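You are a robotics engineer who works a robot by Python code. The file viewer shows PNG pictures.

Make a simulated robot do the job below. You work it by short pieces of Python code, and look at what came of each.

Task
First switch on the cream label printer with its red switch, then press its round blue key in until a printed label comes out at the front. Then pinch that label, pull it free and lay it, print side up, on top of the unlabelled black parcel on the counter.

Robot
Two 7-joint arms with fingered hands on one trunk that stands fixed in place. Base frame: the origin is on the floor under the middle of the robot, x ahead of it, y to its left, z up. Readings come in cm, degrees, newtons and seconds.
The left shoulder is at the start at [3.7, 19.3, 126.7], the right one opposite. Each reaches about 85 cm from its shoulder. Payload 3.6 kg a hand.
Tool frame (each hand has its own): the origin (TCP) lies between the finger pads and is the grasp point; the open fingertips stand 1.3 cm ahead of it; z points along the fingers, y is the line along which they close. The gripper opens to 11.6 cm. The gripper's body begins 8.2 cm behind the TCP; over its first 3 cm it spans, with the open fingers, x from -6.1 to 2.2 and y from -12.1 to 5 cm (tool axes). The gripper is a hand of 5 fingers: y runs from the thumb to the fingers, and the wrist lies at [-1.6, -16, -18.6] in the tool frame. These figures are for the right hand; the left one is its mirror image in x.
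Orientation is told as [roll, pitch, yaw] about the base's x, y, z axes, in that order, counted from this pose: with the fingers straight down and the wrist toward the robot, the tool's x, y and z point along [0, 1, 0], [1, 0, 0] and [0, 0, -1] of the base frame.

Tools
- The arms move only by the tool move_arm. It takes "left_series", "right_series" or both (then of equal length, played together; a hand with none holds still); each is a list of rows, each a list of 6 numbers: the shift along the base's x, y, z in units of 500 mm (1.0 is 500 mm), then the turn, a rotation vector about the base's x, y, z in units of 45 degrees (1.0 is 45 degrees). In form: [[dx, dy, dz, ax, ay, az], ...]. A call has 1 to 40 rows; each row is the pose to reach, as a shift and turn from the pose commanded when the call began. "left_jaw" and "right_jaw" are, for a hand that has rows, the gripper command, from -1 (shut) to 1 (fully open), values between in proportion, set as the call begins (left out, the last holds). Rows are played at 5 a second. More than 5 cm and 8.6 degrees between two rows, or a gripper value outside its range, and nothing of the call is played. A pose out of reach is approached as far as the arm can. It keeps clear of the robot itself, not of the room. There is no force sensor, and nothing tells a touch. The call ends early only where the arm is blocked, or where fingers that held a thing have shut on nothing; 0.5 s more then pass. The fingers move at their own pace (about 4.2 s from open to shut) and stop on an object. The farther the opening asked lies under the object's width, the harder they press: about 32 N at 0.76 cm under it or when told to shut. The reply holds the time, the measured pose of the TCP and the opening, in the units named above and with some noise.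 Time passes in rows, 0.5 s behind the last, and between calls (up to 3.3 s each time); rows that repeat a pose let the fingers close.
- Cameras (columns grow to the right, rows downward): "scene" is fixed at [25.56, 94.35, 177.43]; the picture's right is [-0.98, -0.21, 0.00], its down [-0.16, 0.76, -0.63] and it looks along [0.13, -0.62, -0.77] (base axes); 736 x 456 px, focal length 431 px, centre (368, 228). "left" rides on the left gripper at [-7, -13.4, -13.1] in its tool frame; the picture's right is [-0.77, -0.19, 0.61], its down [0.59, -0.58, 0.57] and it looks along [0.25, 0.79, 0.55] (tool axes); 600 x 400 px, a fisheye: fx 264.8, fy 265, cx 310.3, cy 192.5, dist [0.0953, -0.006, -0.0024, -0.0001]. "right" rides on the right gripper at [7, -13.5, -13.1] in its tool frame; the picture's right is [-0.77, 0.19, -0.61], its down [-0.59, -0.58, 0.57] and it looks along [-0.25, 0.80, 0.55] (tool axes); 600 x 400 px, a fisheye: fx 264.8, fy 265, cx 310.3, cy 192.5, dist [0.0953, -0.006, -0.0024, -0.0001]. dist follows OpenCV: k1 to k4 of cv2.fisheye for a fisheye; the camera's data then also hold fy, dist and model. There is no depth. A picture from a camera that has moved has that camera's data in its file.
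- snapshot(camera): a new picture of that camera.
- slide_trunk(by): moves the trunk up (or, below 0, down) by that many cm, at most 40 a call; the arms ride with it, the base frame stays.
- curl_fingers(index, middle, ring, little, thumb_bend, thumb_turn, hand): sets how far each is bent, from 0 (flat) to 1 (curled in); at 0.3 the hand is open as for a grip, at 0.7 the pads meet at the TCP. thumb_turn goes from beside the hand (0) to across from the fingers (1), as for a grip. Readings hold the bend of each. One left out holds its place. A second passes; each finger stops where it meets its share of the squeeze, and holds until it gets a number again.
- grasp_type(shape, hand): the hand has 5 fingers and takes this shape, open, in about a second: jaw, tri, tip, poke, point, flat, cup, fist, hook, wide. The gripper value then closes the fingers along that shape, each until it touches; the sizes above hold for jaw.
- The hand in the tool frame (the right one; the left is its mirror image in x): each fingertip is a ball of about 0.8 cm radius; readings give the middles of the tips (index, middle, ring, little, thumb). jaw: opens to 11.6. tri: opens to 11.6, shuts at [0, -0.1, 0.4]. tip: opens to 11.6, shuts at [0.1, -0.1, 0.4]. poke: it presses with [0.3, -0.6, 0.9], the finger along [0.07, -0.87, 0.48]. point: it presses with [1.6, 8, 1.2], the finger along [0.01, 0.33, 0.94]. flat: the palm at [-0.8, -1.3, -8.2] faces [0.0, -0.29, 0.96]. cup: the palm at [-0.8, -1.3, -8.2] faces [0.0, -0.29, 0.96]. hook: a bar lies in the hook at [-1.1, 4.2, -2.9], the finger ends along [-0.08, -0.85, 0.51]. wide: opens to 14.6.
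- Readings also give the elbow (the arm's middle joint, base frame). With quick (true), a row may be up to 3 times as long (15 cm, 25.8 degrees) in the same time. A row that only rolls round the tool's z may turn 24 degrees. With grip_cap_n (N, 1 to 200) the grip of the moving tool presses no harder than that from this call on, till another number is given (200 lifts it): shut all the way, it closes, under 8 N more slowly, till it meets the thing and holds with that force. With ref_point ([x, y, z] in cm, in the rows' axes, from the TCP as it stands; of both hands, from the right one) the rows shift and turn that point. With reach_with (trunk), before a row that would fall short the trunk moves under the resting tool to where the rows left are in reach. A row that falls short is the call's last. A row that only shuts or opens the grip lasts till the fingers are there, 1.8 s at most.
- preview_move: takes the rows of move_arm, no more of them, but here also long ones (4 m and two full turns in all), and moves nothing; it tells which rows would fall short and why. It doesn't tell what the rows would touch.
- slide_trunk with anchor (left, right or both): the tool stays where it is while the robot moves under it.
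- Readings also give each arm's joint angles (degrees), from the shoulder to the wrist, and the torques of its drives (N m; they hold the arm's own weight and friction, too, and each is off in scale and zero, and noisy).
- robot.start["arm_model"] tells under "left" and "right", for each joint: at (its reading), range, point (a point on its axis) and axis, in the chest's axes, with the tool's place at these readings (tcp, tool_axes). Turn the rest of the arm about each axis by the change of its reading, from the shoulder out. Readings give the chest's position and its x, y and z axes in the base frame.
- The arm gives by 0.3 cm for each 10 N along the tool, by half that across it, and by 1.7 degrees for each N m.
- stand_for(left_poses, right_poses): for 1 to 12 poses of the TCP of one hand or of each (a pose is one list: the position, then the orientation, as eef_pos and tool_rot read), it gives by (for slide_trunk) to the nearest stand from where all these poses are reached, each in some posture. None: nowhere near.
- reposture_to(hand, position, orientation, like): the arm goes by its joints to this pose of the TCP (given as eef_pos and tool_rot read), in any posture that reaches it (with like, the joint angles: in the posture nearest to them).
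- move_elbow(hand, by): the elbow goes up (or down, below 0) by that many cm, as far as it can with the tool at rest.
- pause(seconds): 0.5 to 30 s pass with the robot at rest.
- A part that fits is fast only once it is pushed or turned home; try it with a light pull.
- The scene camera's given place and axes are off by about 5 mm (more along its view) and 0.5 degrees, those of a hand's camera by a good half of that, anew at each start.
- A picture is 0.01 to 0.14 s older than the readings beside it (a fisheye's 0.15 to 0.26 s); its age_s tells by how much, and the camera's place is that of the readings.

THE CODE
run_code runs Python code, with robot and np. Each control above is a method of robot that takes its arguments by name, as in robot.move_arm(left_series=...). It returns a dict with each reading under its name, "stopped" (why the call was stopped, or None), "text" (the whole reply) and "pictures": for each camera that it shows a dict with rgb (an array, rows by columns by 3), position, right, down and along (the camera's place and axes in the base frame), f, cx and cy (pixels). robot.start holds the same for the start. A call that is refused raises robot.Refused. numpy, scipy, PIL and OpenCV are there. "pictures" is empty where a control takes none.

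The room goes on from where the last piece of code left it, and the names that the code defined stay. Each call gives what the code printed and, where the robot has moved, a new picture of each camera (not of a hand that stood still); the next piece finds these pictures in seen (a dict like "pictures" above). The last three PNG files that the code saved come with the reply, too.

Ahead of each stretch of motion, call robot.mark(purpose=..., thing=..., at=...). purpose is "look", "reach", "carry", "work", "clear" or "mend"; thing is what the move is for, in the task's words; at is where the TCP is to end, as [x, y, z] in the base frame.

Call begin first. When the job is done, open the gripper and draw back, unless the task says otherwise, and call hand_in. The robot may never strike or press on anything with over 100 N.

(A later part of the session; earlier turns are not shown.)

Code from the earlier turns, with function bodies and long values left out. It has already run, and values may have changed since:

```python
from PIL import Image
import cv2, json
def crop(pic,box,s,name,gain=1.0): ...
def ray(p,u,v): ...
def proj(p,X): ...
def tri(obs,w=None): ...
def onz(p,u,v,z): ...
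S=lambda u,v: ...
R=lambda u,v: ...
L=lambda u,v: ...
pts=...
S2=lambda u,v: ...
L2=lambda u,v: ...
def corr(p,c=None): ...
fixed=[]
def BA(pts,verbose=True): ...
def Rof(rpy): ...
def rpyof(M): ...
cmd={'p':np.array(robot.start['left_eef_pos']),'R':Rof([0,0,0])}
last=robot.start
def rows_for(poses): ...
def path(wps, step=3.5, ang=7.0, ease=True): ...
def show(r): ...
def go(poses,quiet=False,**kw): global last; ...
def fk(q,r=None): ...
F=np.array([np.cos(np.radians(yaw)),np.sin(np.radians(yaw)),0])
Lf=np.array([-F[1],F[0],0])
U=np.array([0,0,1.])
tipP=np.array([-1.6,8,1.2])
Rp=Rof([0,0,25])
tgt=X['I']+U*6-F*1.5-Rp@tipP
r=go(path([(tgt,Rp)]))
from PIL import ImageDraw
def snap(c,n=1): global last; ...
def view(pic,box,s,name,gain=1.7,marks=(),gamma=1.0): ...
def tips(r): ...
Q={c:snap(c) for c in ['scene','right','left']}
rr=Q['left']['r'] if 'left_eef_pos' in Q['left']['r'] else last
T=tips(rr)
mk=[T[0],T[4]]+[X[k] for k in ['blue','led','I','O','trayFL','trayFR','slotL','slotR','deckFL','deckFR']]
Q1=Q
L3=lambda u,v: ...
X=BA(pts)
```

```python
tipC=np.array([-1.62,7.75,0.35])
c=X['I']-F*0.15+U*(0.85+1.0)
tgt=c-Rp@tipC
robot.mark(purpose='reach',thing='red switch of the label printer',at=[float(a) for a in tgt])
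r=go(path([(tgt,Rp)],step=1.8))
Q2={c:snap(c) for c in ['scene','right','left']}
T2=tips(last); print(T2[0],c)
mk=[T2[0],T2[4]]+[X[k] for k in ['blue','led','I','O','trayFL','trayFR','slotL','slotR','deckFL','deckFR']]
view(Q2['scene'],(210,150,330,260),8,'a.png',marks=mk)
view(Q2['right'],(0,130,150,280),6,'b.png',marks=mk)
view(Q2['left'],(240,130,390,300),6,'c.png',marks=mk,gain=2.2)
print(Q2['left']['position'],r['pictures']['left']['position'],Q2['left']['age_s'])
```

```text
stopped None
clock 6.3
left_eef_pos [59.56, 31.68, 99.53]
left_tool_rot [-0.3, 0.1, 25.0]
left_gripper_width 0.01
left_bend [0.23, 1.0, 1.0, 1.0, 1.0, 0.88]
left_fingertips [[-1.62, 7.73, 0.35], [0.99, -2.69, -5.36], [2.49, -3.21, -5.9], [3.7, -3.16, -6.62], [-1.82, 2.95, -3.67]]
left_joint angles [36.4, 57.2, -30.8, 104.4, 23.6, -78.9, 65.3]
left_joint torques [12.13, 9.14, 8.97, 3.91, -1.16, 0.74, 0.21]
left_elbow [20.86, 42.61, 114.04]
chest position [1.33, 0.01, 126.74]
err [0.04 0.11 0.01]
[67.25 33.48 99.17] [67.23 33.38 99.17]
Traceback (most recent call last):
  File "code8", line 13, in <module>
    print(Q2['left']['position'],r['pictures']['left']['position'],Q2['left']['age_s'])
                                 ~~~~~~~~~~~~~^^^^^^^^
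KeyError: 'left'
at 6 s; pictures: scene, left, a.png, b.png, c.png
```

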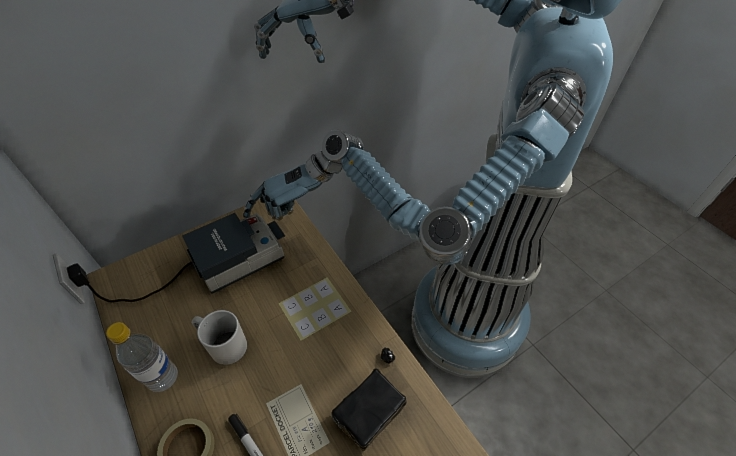

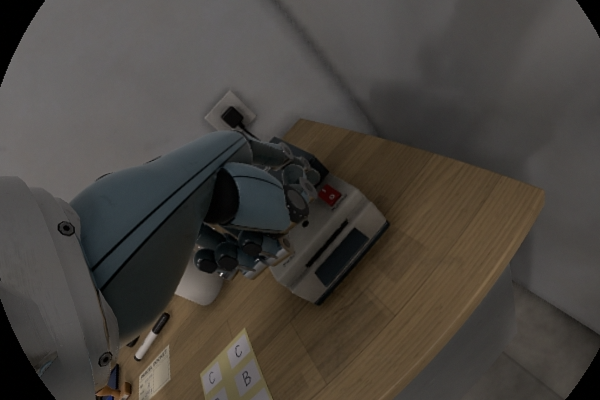

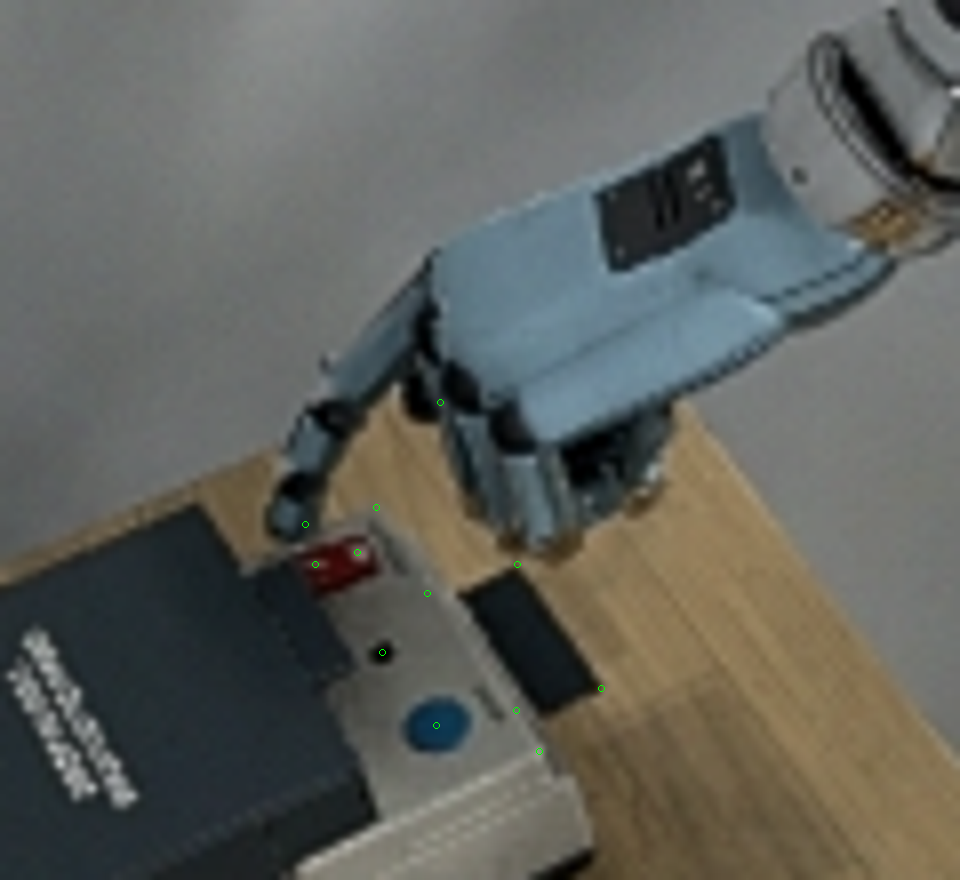

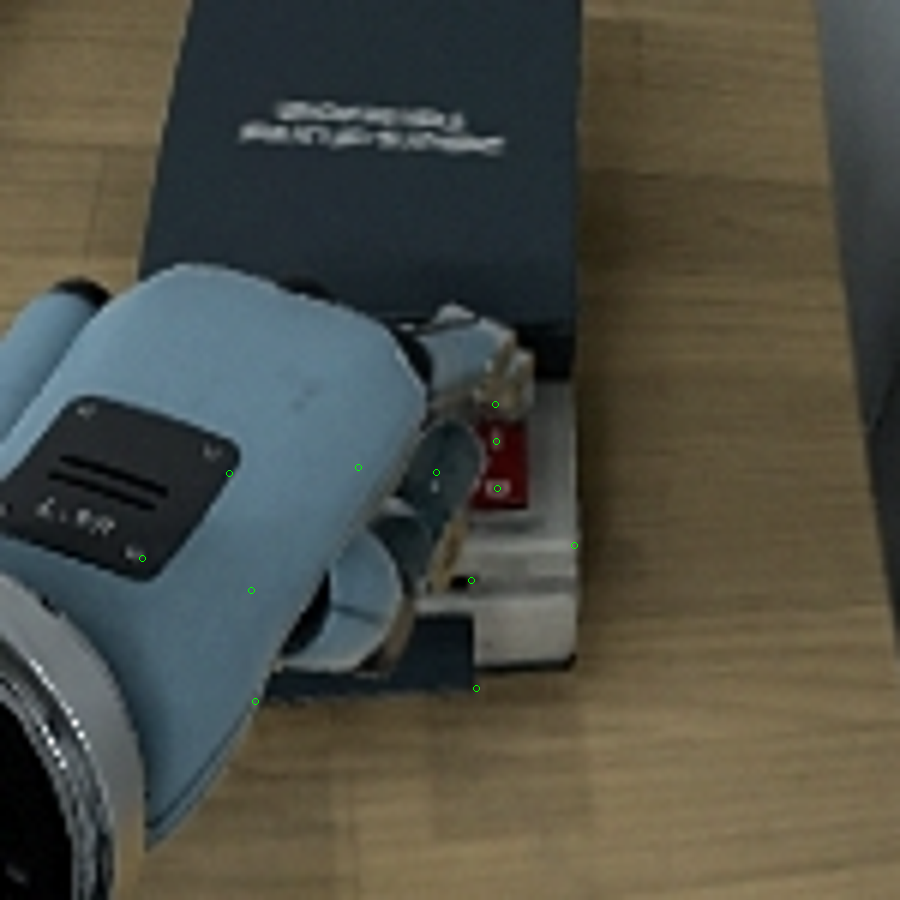

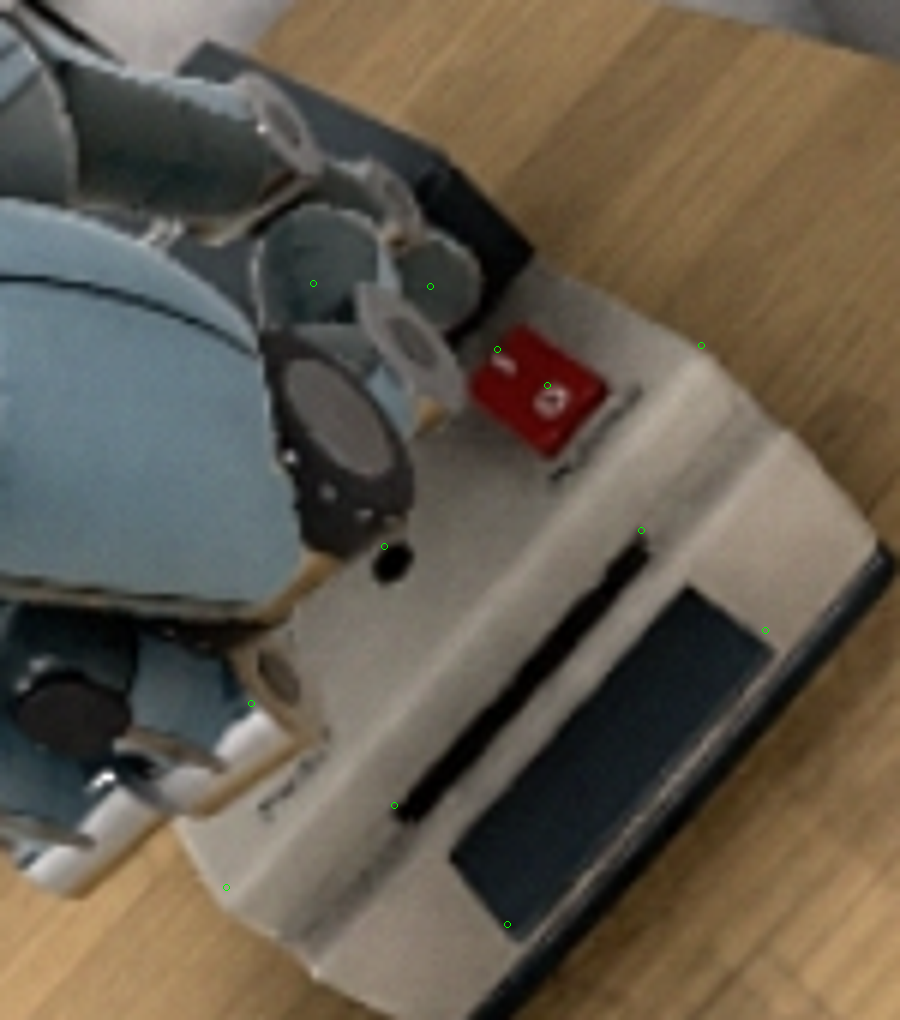

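```python
Q3={c:snap(c,3) for c in ['scene','right','left']}
for c in Q3: print(c,Q2[c]['position'],Q3[c]['position'],Q2[c]['along'],Q3[c]['along'],Q3[c]['age_s'],Q3[c]['r'].keys())
for c,b in [('scene',(240,150,330,220)),('left',(320,180,400,300))]:
    a1=Q2[c]['rgb'].mean(2)[b[1]:b[3],b[0]:b[2]];a2=Q3[c]['rgb'].mean(2)[b[1]:b[3],b[0]:b[2]]
    print(c,cv2.phaseCorrelate(a1,a2))
pts_all={k:list(v) for k,v in pts.items()}
pts={k:[o for o in v if o[0] is not Q1['left']] for k,v in pts.items()}
L4=lambda u,v:(Q2['left'],240+u/6,130+v/6)
for k,uv in {'led':(392,562),'I':(504,364),'O':(552,401),'slotL':(400,820),'slotR':(645,545),'trayBL':(447,857),'trayBR':(688,585),'trayFL':(516,942),'trayFR':(774,652),'deckFL':(232,905),'deckFR':(708,358)}.items(): pts[k].append(L4(*uv))
pts['corner'].append((Q2['left'],544.5,190)); pts['corner2'].append((Q2['left'],301,118.5))
pts['sh1'].append((Q2['left'],246,327)); pts['sh4'].append((Q2['left'],199.5,373))
fixed[:]=[L4(434,282)+(T2[0],0.7),(Q2['scene'],210+292/8,150+515/8,T2[0],0.7),(Q2['right'],502/6,130+397/6,T2[0],0.9)]
X=BA(pts)
for p,u,v,Y,s in fixed: print(proj(corr(p),Y)-[u,v])
print(tri([(corr(p),u,v) for p,u,v,_,_ in fixed]),T2[0])
```

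```text
scene [ 25.56  94.35 177.43] [ 25.56  94.35 177.43] [ 0.13 -0.62 -0.77] [ 0.13 -0.62 -0.77] 0.064 dict_keys(['stopped', 'text', 'taken', 'pictures'])
right [ 46.82  14.81 140.3 ] [ 46.82  14.81 140.3 ] [ 0.79 -0.25 -0.55] [ 0.79 -0.25 -0.55] 0.244 dict_keys(['stopped', 'text', 'taken', 'pictures'])
left [ 50.3   19.7  112.62] [ 50.3   19.7  112.62] [ 0.62  0.56 -0.55] [ 0.62  0.56 -0.55] 0.197 dict_keys(['stopped', 'text', 'taken', 'pictures'])
scene ((0.011789510181969831, -0.0067163900776918695), 0.9948294873844034)
left ((-0.02364690390915314, 0.06035972100451659), 1.0175670421313043)
{'scene': array([ 0.11,  0.11, -0.38,  0.01,  0.47,  0.18]), 'left': array([ 0.02,  0.17, -0.19,  0.22, -0.22, -0.02]), 'right': array([-0.02, -0.1 ,  0.29,  0.1 ,  0.06, -0.08])}
blue [61.51 38.21 96.64] [-0.1 -0.  -0.   0.1 -0.  -0. ]
led [64.13 35.87 96.47] [ 0.1  0.2  0.1  0.3 -0.   0.1 -0.1 -0.2]
O [66.12 32.56 96.86] [-0.2 -0.2 -0.2  0.   0.   0.3  0.1 -0.1]
I [67.05 33.5  97.14] [-0.3 -0.1 -0.1  0.5 -0.2  0.  -0.  -0. ]
trayFL [58.17 34.07 94.01] [ 0.4  0.1 -0.2 -0.1 -0.1 -0.1  0.1 -0.1]
trayFR [62.33 29.89 94.04] [ 0.1  0.2 -0.3  0.2  0.1  0.2  0.  -0.3]
trayBL [59.69 35.57 94.17] [-0.2  0.1 -0.4 -0.3  0.1  0. ]
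trayBR [63.86 31.45 94.16] [ 0.1  0.   0.2  0.2 -0.1 -0.1]
slotL [60.11 36.03 94.92] [-0.6  0.1  0.  -0.   0.2 -0.2]
slotR [64.43 32.   94.67] [ 0.2 -0.3  0.1 -0.3 -0.   0.3]
lidFL [61.92 41.86 99.38] [ 1.1  0.1  0.2 -0.5]
lidFR [70.17 33.64 99.4 ] [ 0.   0.1  0.  -0.3  0.4  0. ]
lidBL [70.91 50.99 99.42] [-0.3 -0.4  0.   0.4 -0.3  0.4]
lidBR [79.32 42.66 99.42] [-0.1 -0.1  0.1  0.3 -0.2  0.2]
deckFL [58.36 38.21 96.12] [ 0.2  0.2 -0.   0.1  0.1  0.1 -0.1 -0.2]
deckFR [66.6  30.1  96.13] [-0.2  0.1  0.1  0.2 -0.1 -0.5 -0.1  0.2]
baseFL [57.74 37.72 90.25] [ 0.3  0.2  0.  -0.2  0.2 -0.1]
baseBL [70.72 51.18 90.75] [-0.1 -0.1  0.   0.2]
tabFL [63.35 38.54 99.17] [ 0.1 -0.   0.1 -0.2  0.2  0.1]
tabFR [66.7  35.06 99.47] [-0.1 -0.4  0.1  0.1 -0.2  0.4]
corner [65.21 14.03 89.56] [-0.2 -0.7  0.4 -1.7  0.  -0.4  0.   1.2]
sh1 [55.19 50.06 89.5 ] [-0.2  0.1  0.4 -0.2 -0.3  0.1]
sh2 [46.06 40.9  89.56] [-0.3  0.   0.2  0.2]
sh3 [38.22 48.68 89.53] [-0.  -0.1 -0.1  0.1]
sh4 [47.41 57.91 89.6 ] [-0.2  0.2 -0.2 -0.3  0.2  0.4]
dk1 [44.54 66.81 89.55] [-0.2 -0.   0.1  0.2]
dk2 [50.18 71.9  89.55] [ 0.2  0.1 -0.  -0.3]
corner2 [103.22  51.78  89.48] [ 0.2  0.3 -0.   0.   0.1 -0.2 -0.4 -0.6]
[-0.1   0.03]
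[0.42 0.54]
[ 0.28 -0.17]
(array([67.26, 33.45, 99.23]), [(np.float64(-0.2), np.float64(-0.4)), (np.float64(0.4), np.float64(0.3)), (np.float64(0.4), np.float64(-0.3))]) [67.25 33.48 99.17]
at 6 s; pictures: none, as the robot has not moved
```

```python
hoverI=cmd['p'].copy()
tgt=cmd['p']+np.array([-0.13,0.08,-1.75])
robot.mark(purpose='work',thing='red switch of the label printer',at=[float(a) for a in tgt])
r=go(path([(tgt,Rp)],step=0.5,ease=False))
Q={c:snap(c) for c in ['scene','right','left']}
view(Q['scene'],(210,150,330,260),8,'a.png')
view(Q['left'],(240,130,390,300),6,'c.png',gain=2.2)
```

```text
stopped None
clock 7.5
left_eef_pos [59.42, 31.74, 98.1]
left_tool_rot [-0.3, -0.1, 25.0]
left_gripper_width 0.01
left_bend [0.23, 1.0, 1.0, 1.0, 1.0, 0.88]
left_fingertips [[-1.66, 7.81, 0.43], [0.99, -2.69, -5.36], [2.49, -3.21, -5.9], [3.7, -3.16, -6.62], [-1.82, 2.95, -3.67]]
left_joint angles [34.9, 56.5, -31.3, 104.0, 21.7, -77.4, 66.0]
left_joint torques [11.38, 8.94, 8.07, 3.92, -1.01, 0.58, 0.2]
left_elbow [20.48, 42.65, 113.19]
chest position [1.32, -0.0, 126.74]
err [0.03 0.09 0.33]
at 8 s; pictures: scene, left, a.png, c.png
```

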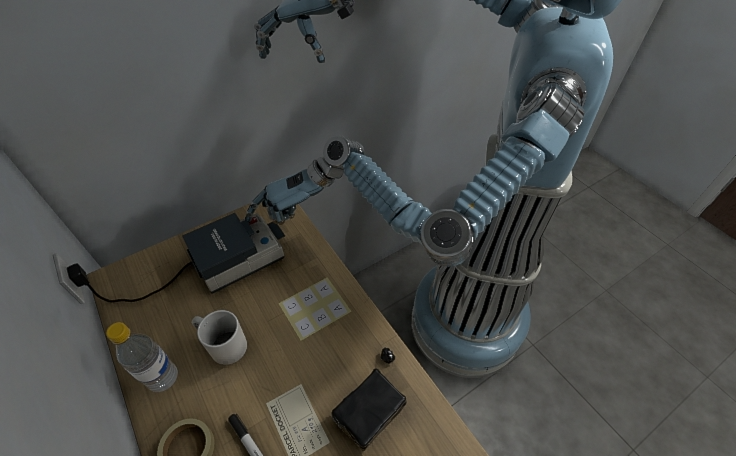

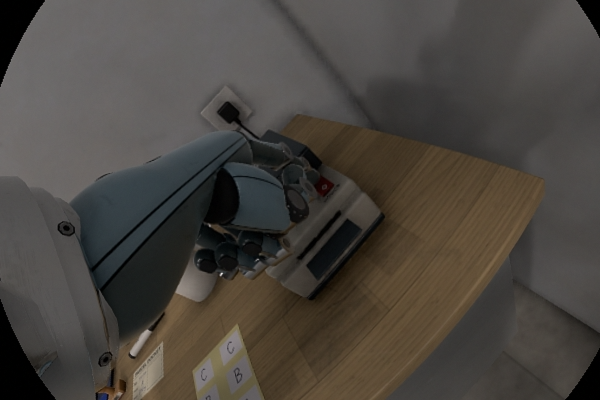

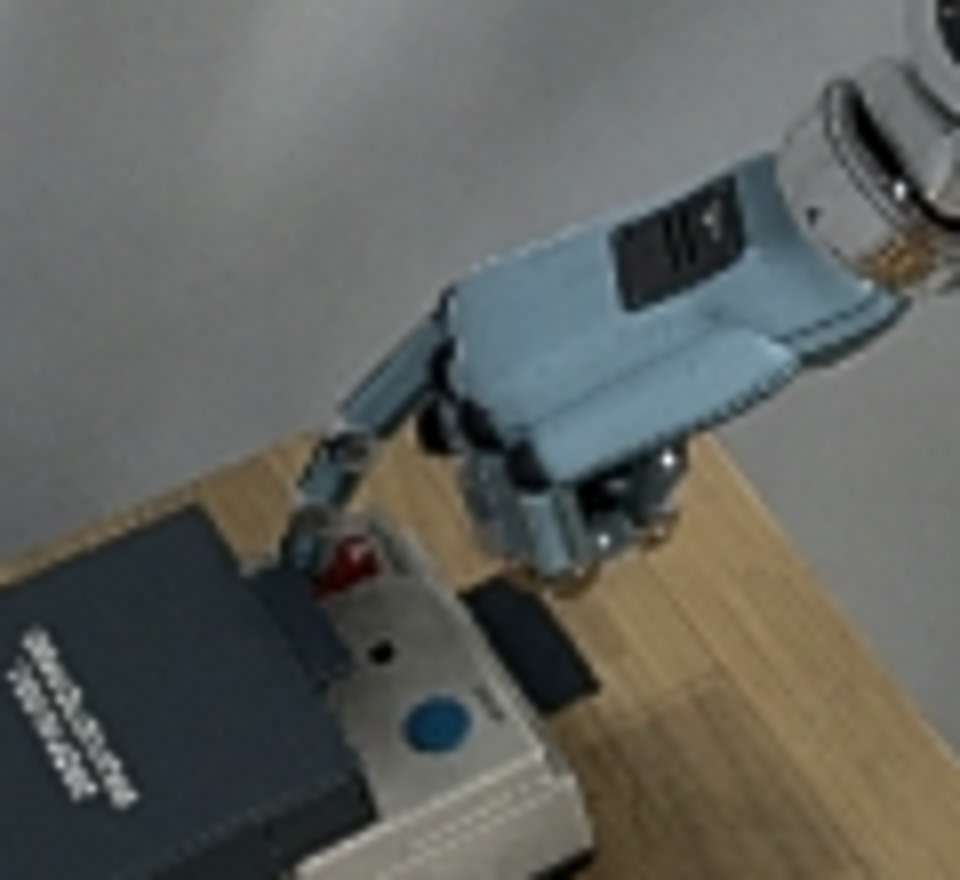

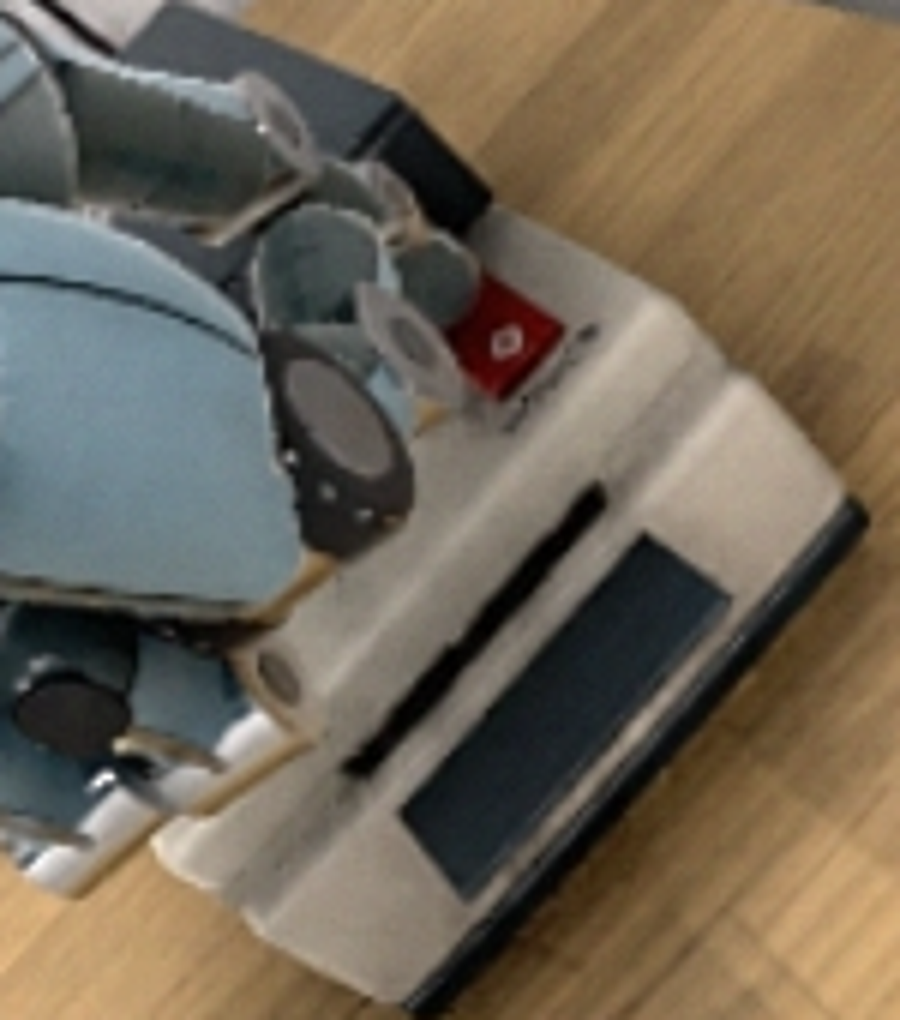

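```python
tgt=cmd['p']+np.array([0,0,-0.4])
robot.mark(purpose='work',thing='red switch of the label printer',at=[float(a) for a in tgt])
r=go(path([(tgt,Rp)],step=0.25,ease=False))
Q={c:snap(c) for c in ['scene','left']}
view(Q['scene'],(210,150,330,260),8,'a.png')
view(Q['left'],(240,130,390,300),6,'c.png',gain=2.2)
```

```text
stopped None
clock 8.4
left_eef_pos [59.44, 31.66, 97.6]
left_tool_rot [-0.2, -0.2, 25.0]
left_gripper_width 0.01
left_bend [0.22, 1.0, 1.0, 1.0, 1.0, 0.88]
left_fingertips [[-1.6, 7.93, 0.34], [0.99, -2.69, -5.36], [2.49, -3.21, -5.9], [3.7, -3.16, -6.62], [-1.82, 2.95, -3.67]]
left_joint angles [34.5, 56.2, -31.5, 103.9, 21.1, -77.1, 66.3]
left_joint torques [10.98, 6.87, 7.68, 3.93, -0.49, 0.51, 0.16]
left_elbow [19.94, 42.49, 113.5]
chest position [1.32, -0.0, 126.74]
err [0.05 0.01 0.23]
at 8 s; pictures: scene, left, a.png, c.png
```

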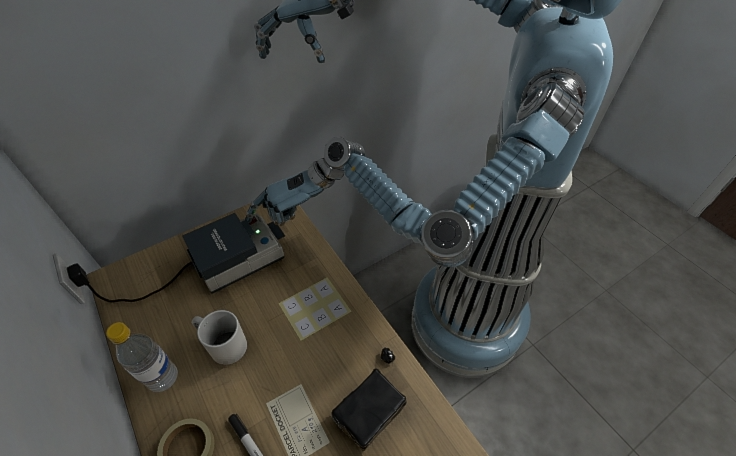

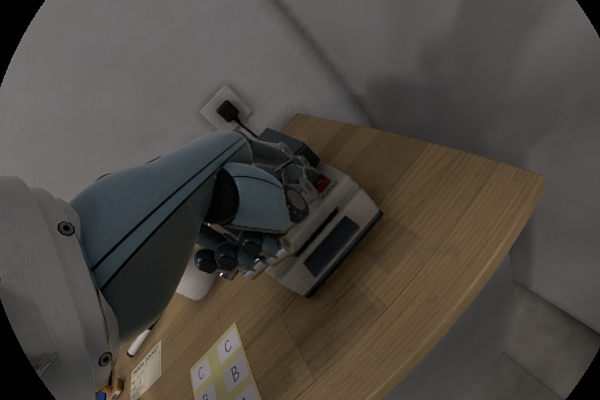

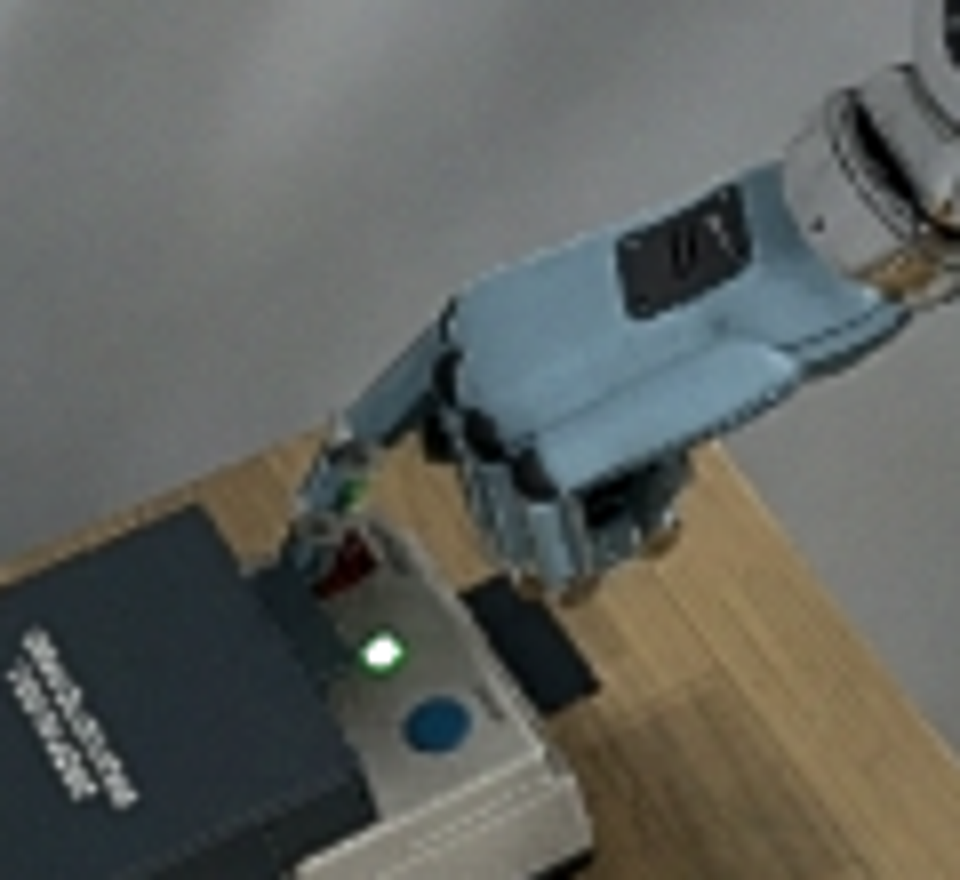

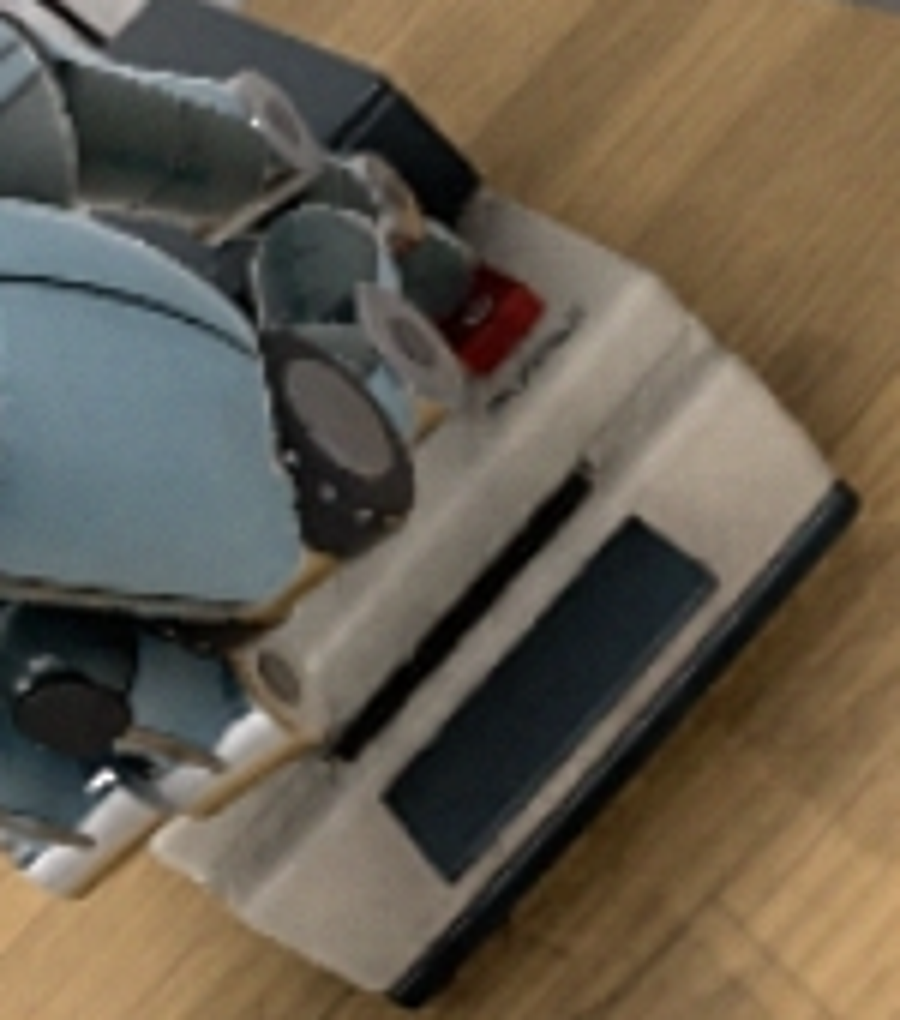

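```python
pB=X['blue']-F*0.1+U*0.8-Rp@tipC   # TCP at first touch
p0=cmd['p'].copy()
robot.mark(purpose='reach',thing='round blue key',at=[float(a) for a in pB+U*0.6])
r=go(path([(p0+U*1.6-F*0.3,Rp),(p0+U*2.6-F*1.3+Lf*1.2,Rp),(pB+U*2.2-F*0.7-Lf*1.2,Rp),(pB+U*1.4-F*0.1,Rp),(pB+U*0.6,Rp)],step=1.8),quiet=True)
Q=snap('scene'); view(Q,(210,150,330,260),8,'b.png',marks=[tips(last)[0],X['blue']])
robot.mark(purpose='work',thing='round blue key',at=[float(a) for a in pB-U*0.8])
r=go(path([(pB-U*0.8,Rp)],step=0.45,ease=False))
Q={c:snap(c) for c in ['scene','left']}
view(Q['scene'],(210,170,330,280),8,'a.png')
view(Q['left'],(260,110,430,300),5,'c.png',gain=2.2)
```

```text
err [ 0.24  0.06 -0.06]
stopped None
clock 11.6
left_eef_pos [53.69, 36.24, 97.27]
left_tool_rot [-0.3, -0.6, 25.0]
left_gripper_width 0.01
left_bend [0.23, 1.0, 1.0, 1.0, 1.0, 0.88]
left_fingertips [[-1.61, 7.74, 0.38], [0.99, -2.69, -5.36], [2.49, -3.21, -5.9], [3.7, -3.16, -6.62], [-1.82, 2.95, -3.67]]
left_joint angles [21.8, 66.4, -25.3, 113.4, 23.7, -72.2, 68.9]
left_joint torques [7.66, 9.06, 7.54, 2.68, -0.59, 0.31, 0.19]
left_elbow [14.09, 46.76, 115.23]
chest position [1.29, -0.03, 126.73]
err [-0.05 -0.09  0.28]
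at 12 s; pictures: scene, left, b.png, a.png, c.png
```

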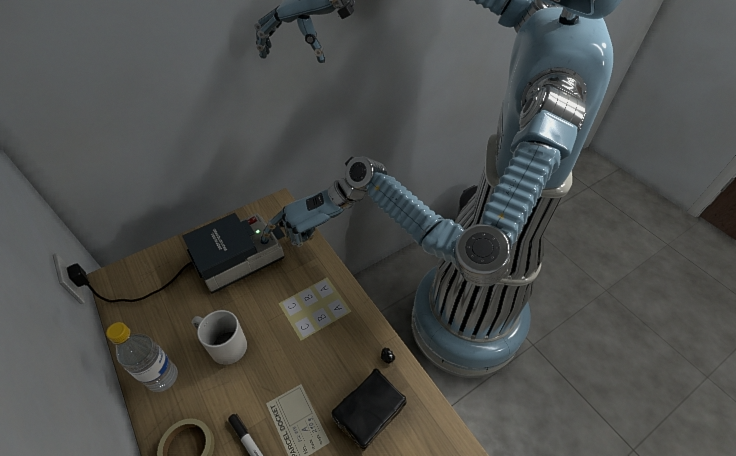

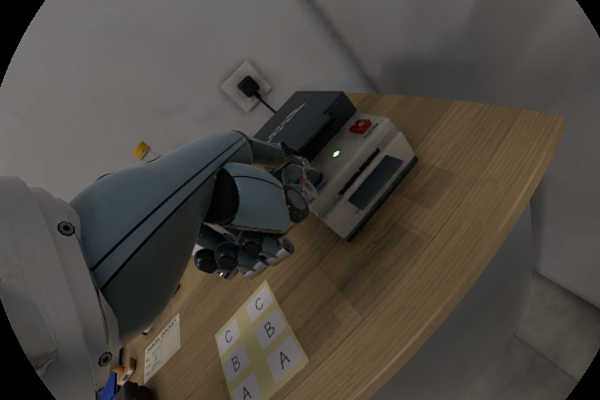

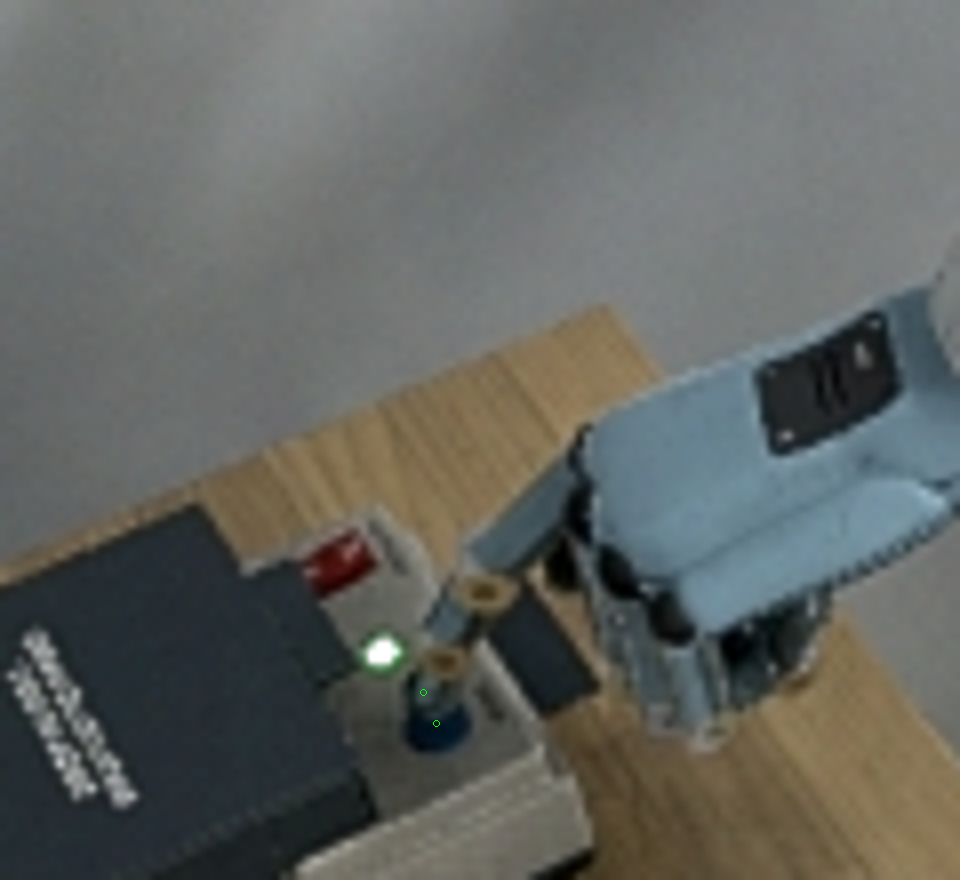

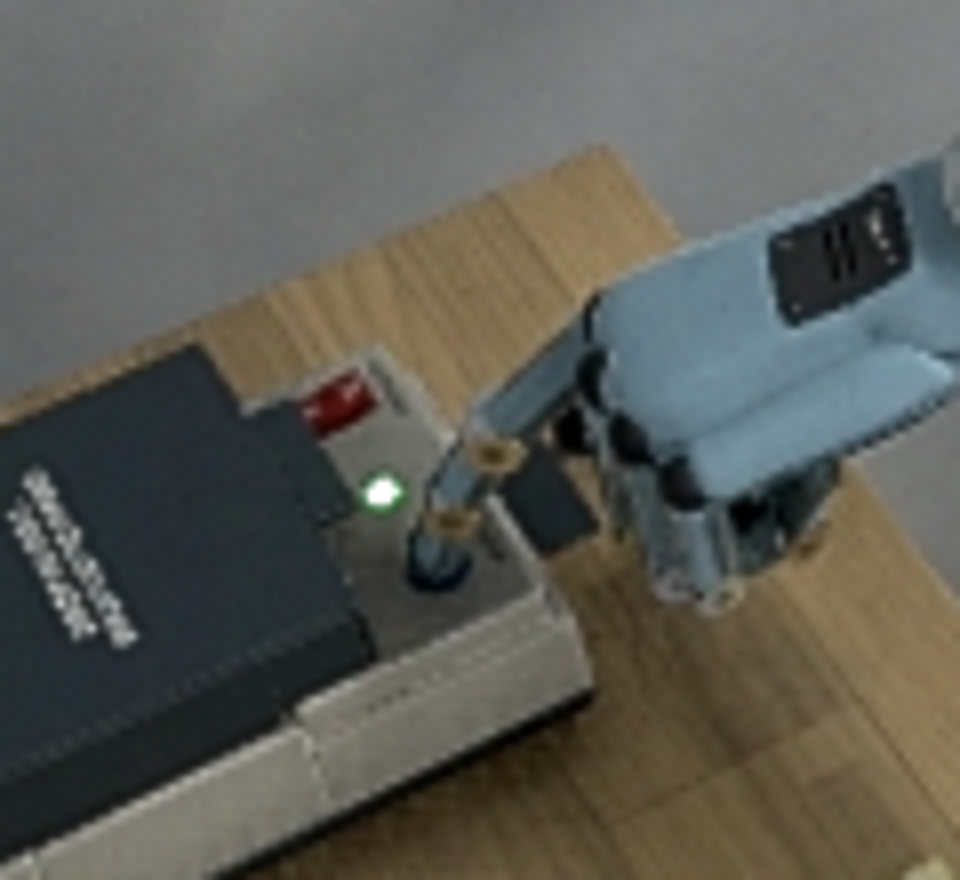

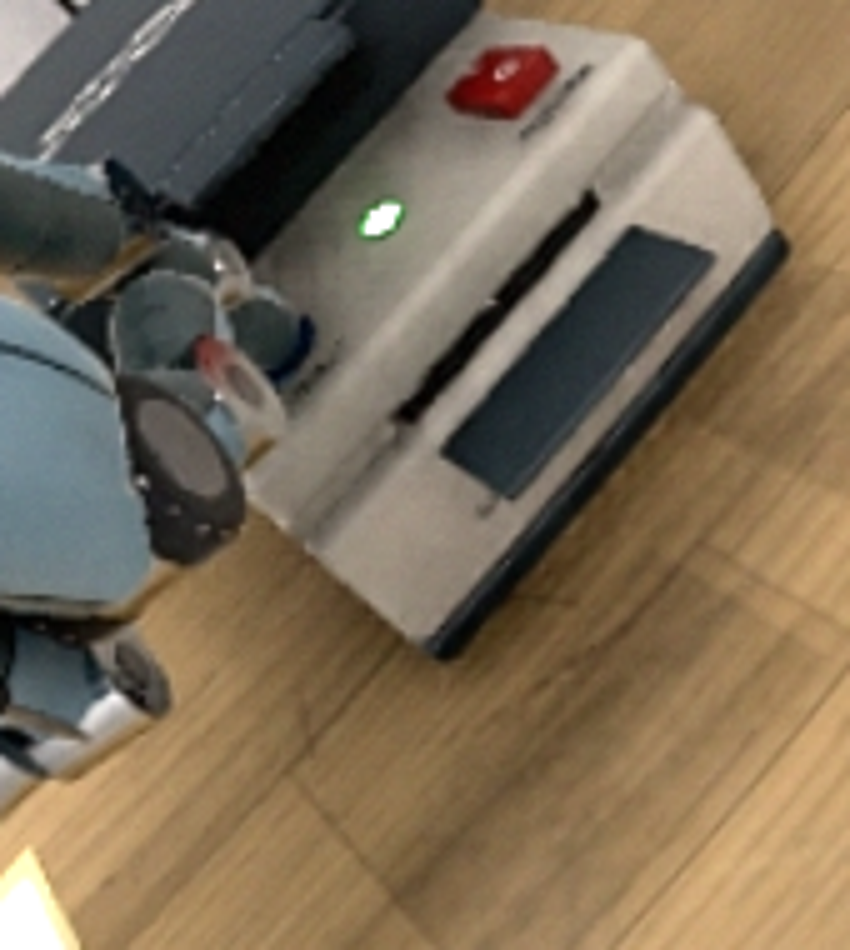

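```python
tgt=cmd['p']+np.array([0.05,0.03,-0.4])
robot.mark(purpose='work',thing='round blue key',at=[float(a) for a in tgt])
ps=path([(tgt,Rp)],step=0.25,ease=False)
r=go(ps+[ps[-1]]*2)
Q={c:snap(c) for c in ['scene','left']}
view(Q['scene'],(210,170,330,280),8,'a.png')
view(Q['left'],(260,110,430,300),5,'c.png',gain=2.2)
```

```text
stopped None
clock 12.7
left_eef_pos [53.98, 36.44, 97.14]
left_tool_rot [-0.5, -1.4, 24.8]
left_gripper_width 10.77
left_bend [0.23, 1.0, 1.0, 1.0, 1.0, 0.88]
left_fingertips [[-1.51, 7.81, 0.27], [0.99, -2.69, -5.36], [2.49, -3.21, -5.9], [3.7, -3.16, -6.62], [-1.82, 2.95, -3.67]]
left_joint angles [21.2, 66.2, -25.3, 113.2, 22.5, -71.1, 69.2]
left_joint torques [6.2, 8.37, 5.93, 1.1, 0.02, -0.22, 0.03]
left_elbow [13.84, 46.47, 114.8]
chest position [1.37, -0.04, 126.71]
err [0.19 0.08 0.55]
at 13 s; pictures: scene, left, a.png, c.png
```

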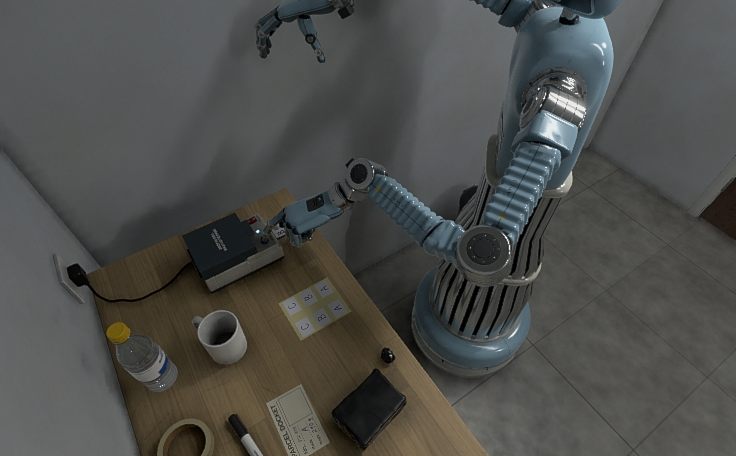

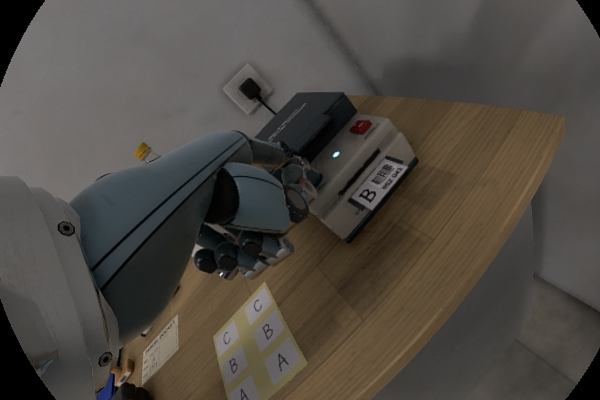

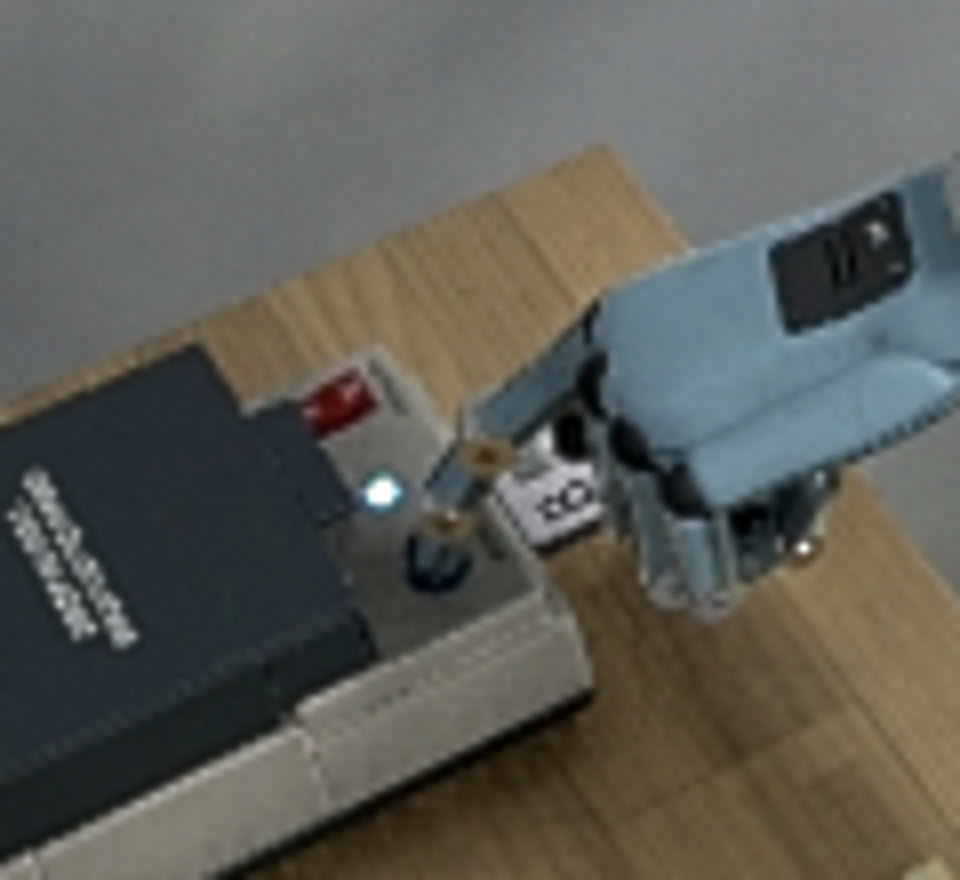

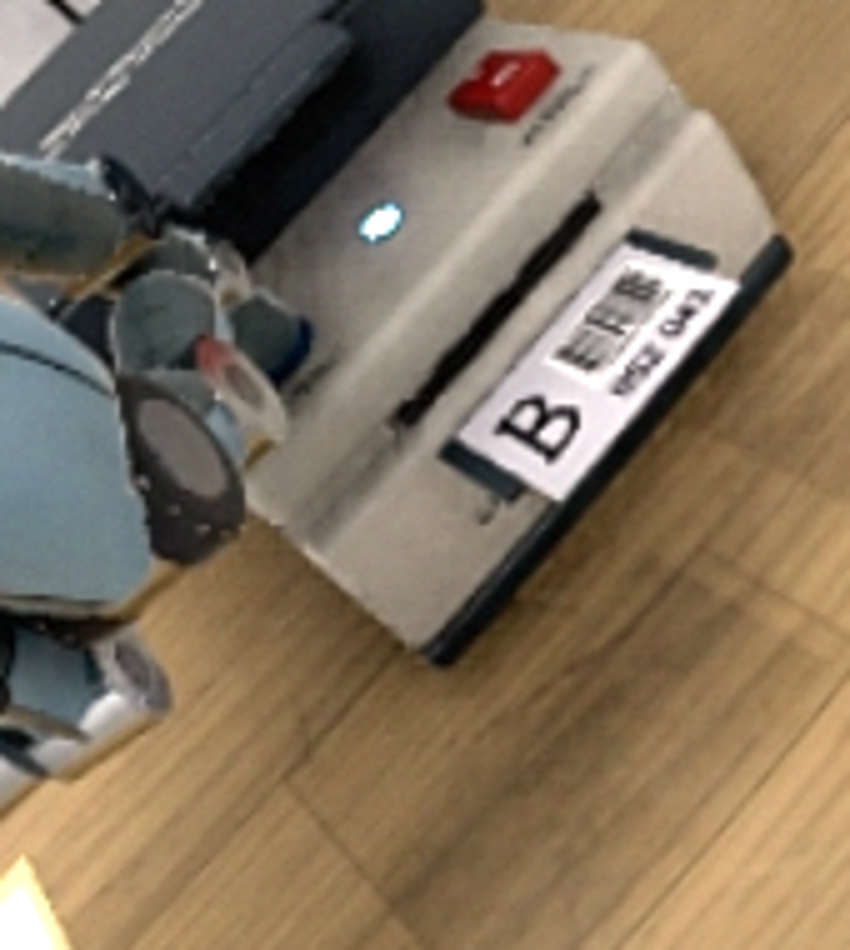

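```python
Q4={c:snap(c,3) for c in ['scene','left','right']}
view(Q4['right'],(0,160,130,290),7,'b.png',gain=1.8)
view(Q4['left'],(330,140,430,240),10,'c.png',gain=1.8,marks=[X[k] for k in ['trayFL','trayFR','trayBL','trayBR','slotL','slotR']])
view(Q4['left'],(60,300,220,400),6,'a.png',gain=2.2)
```

```text
at 13 s; pictures: b.png, c.png, a.png
```

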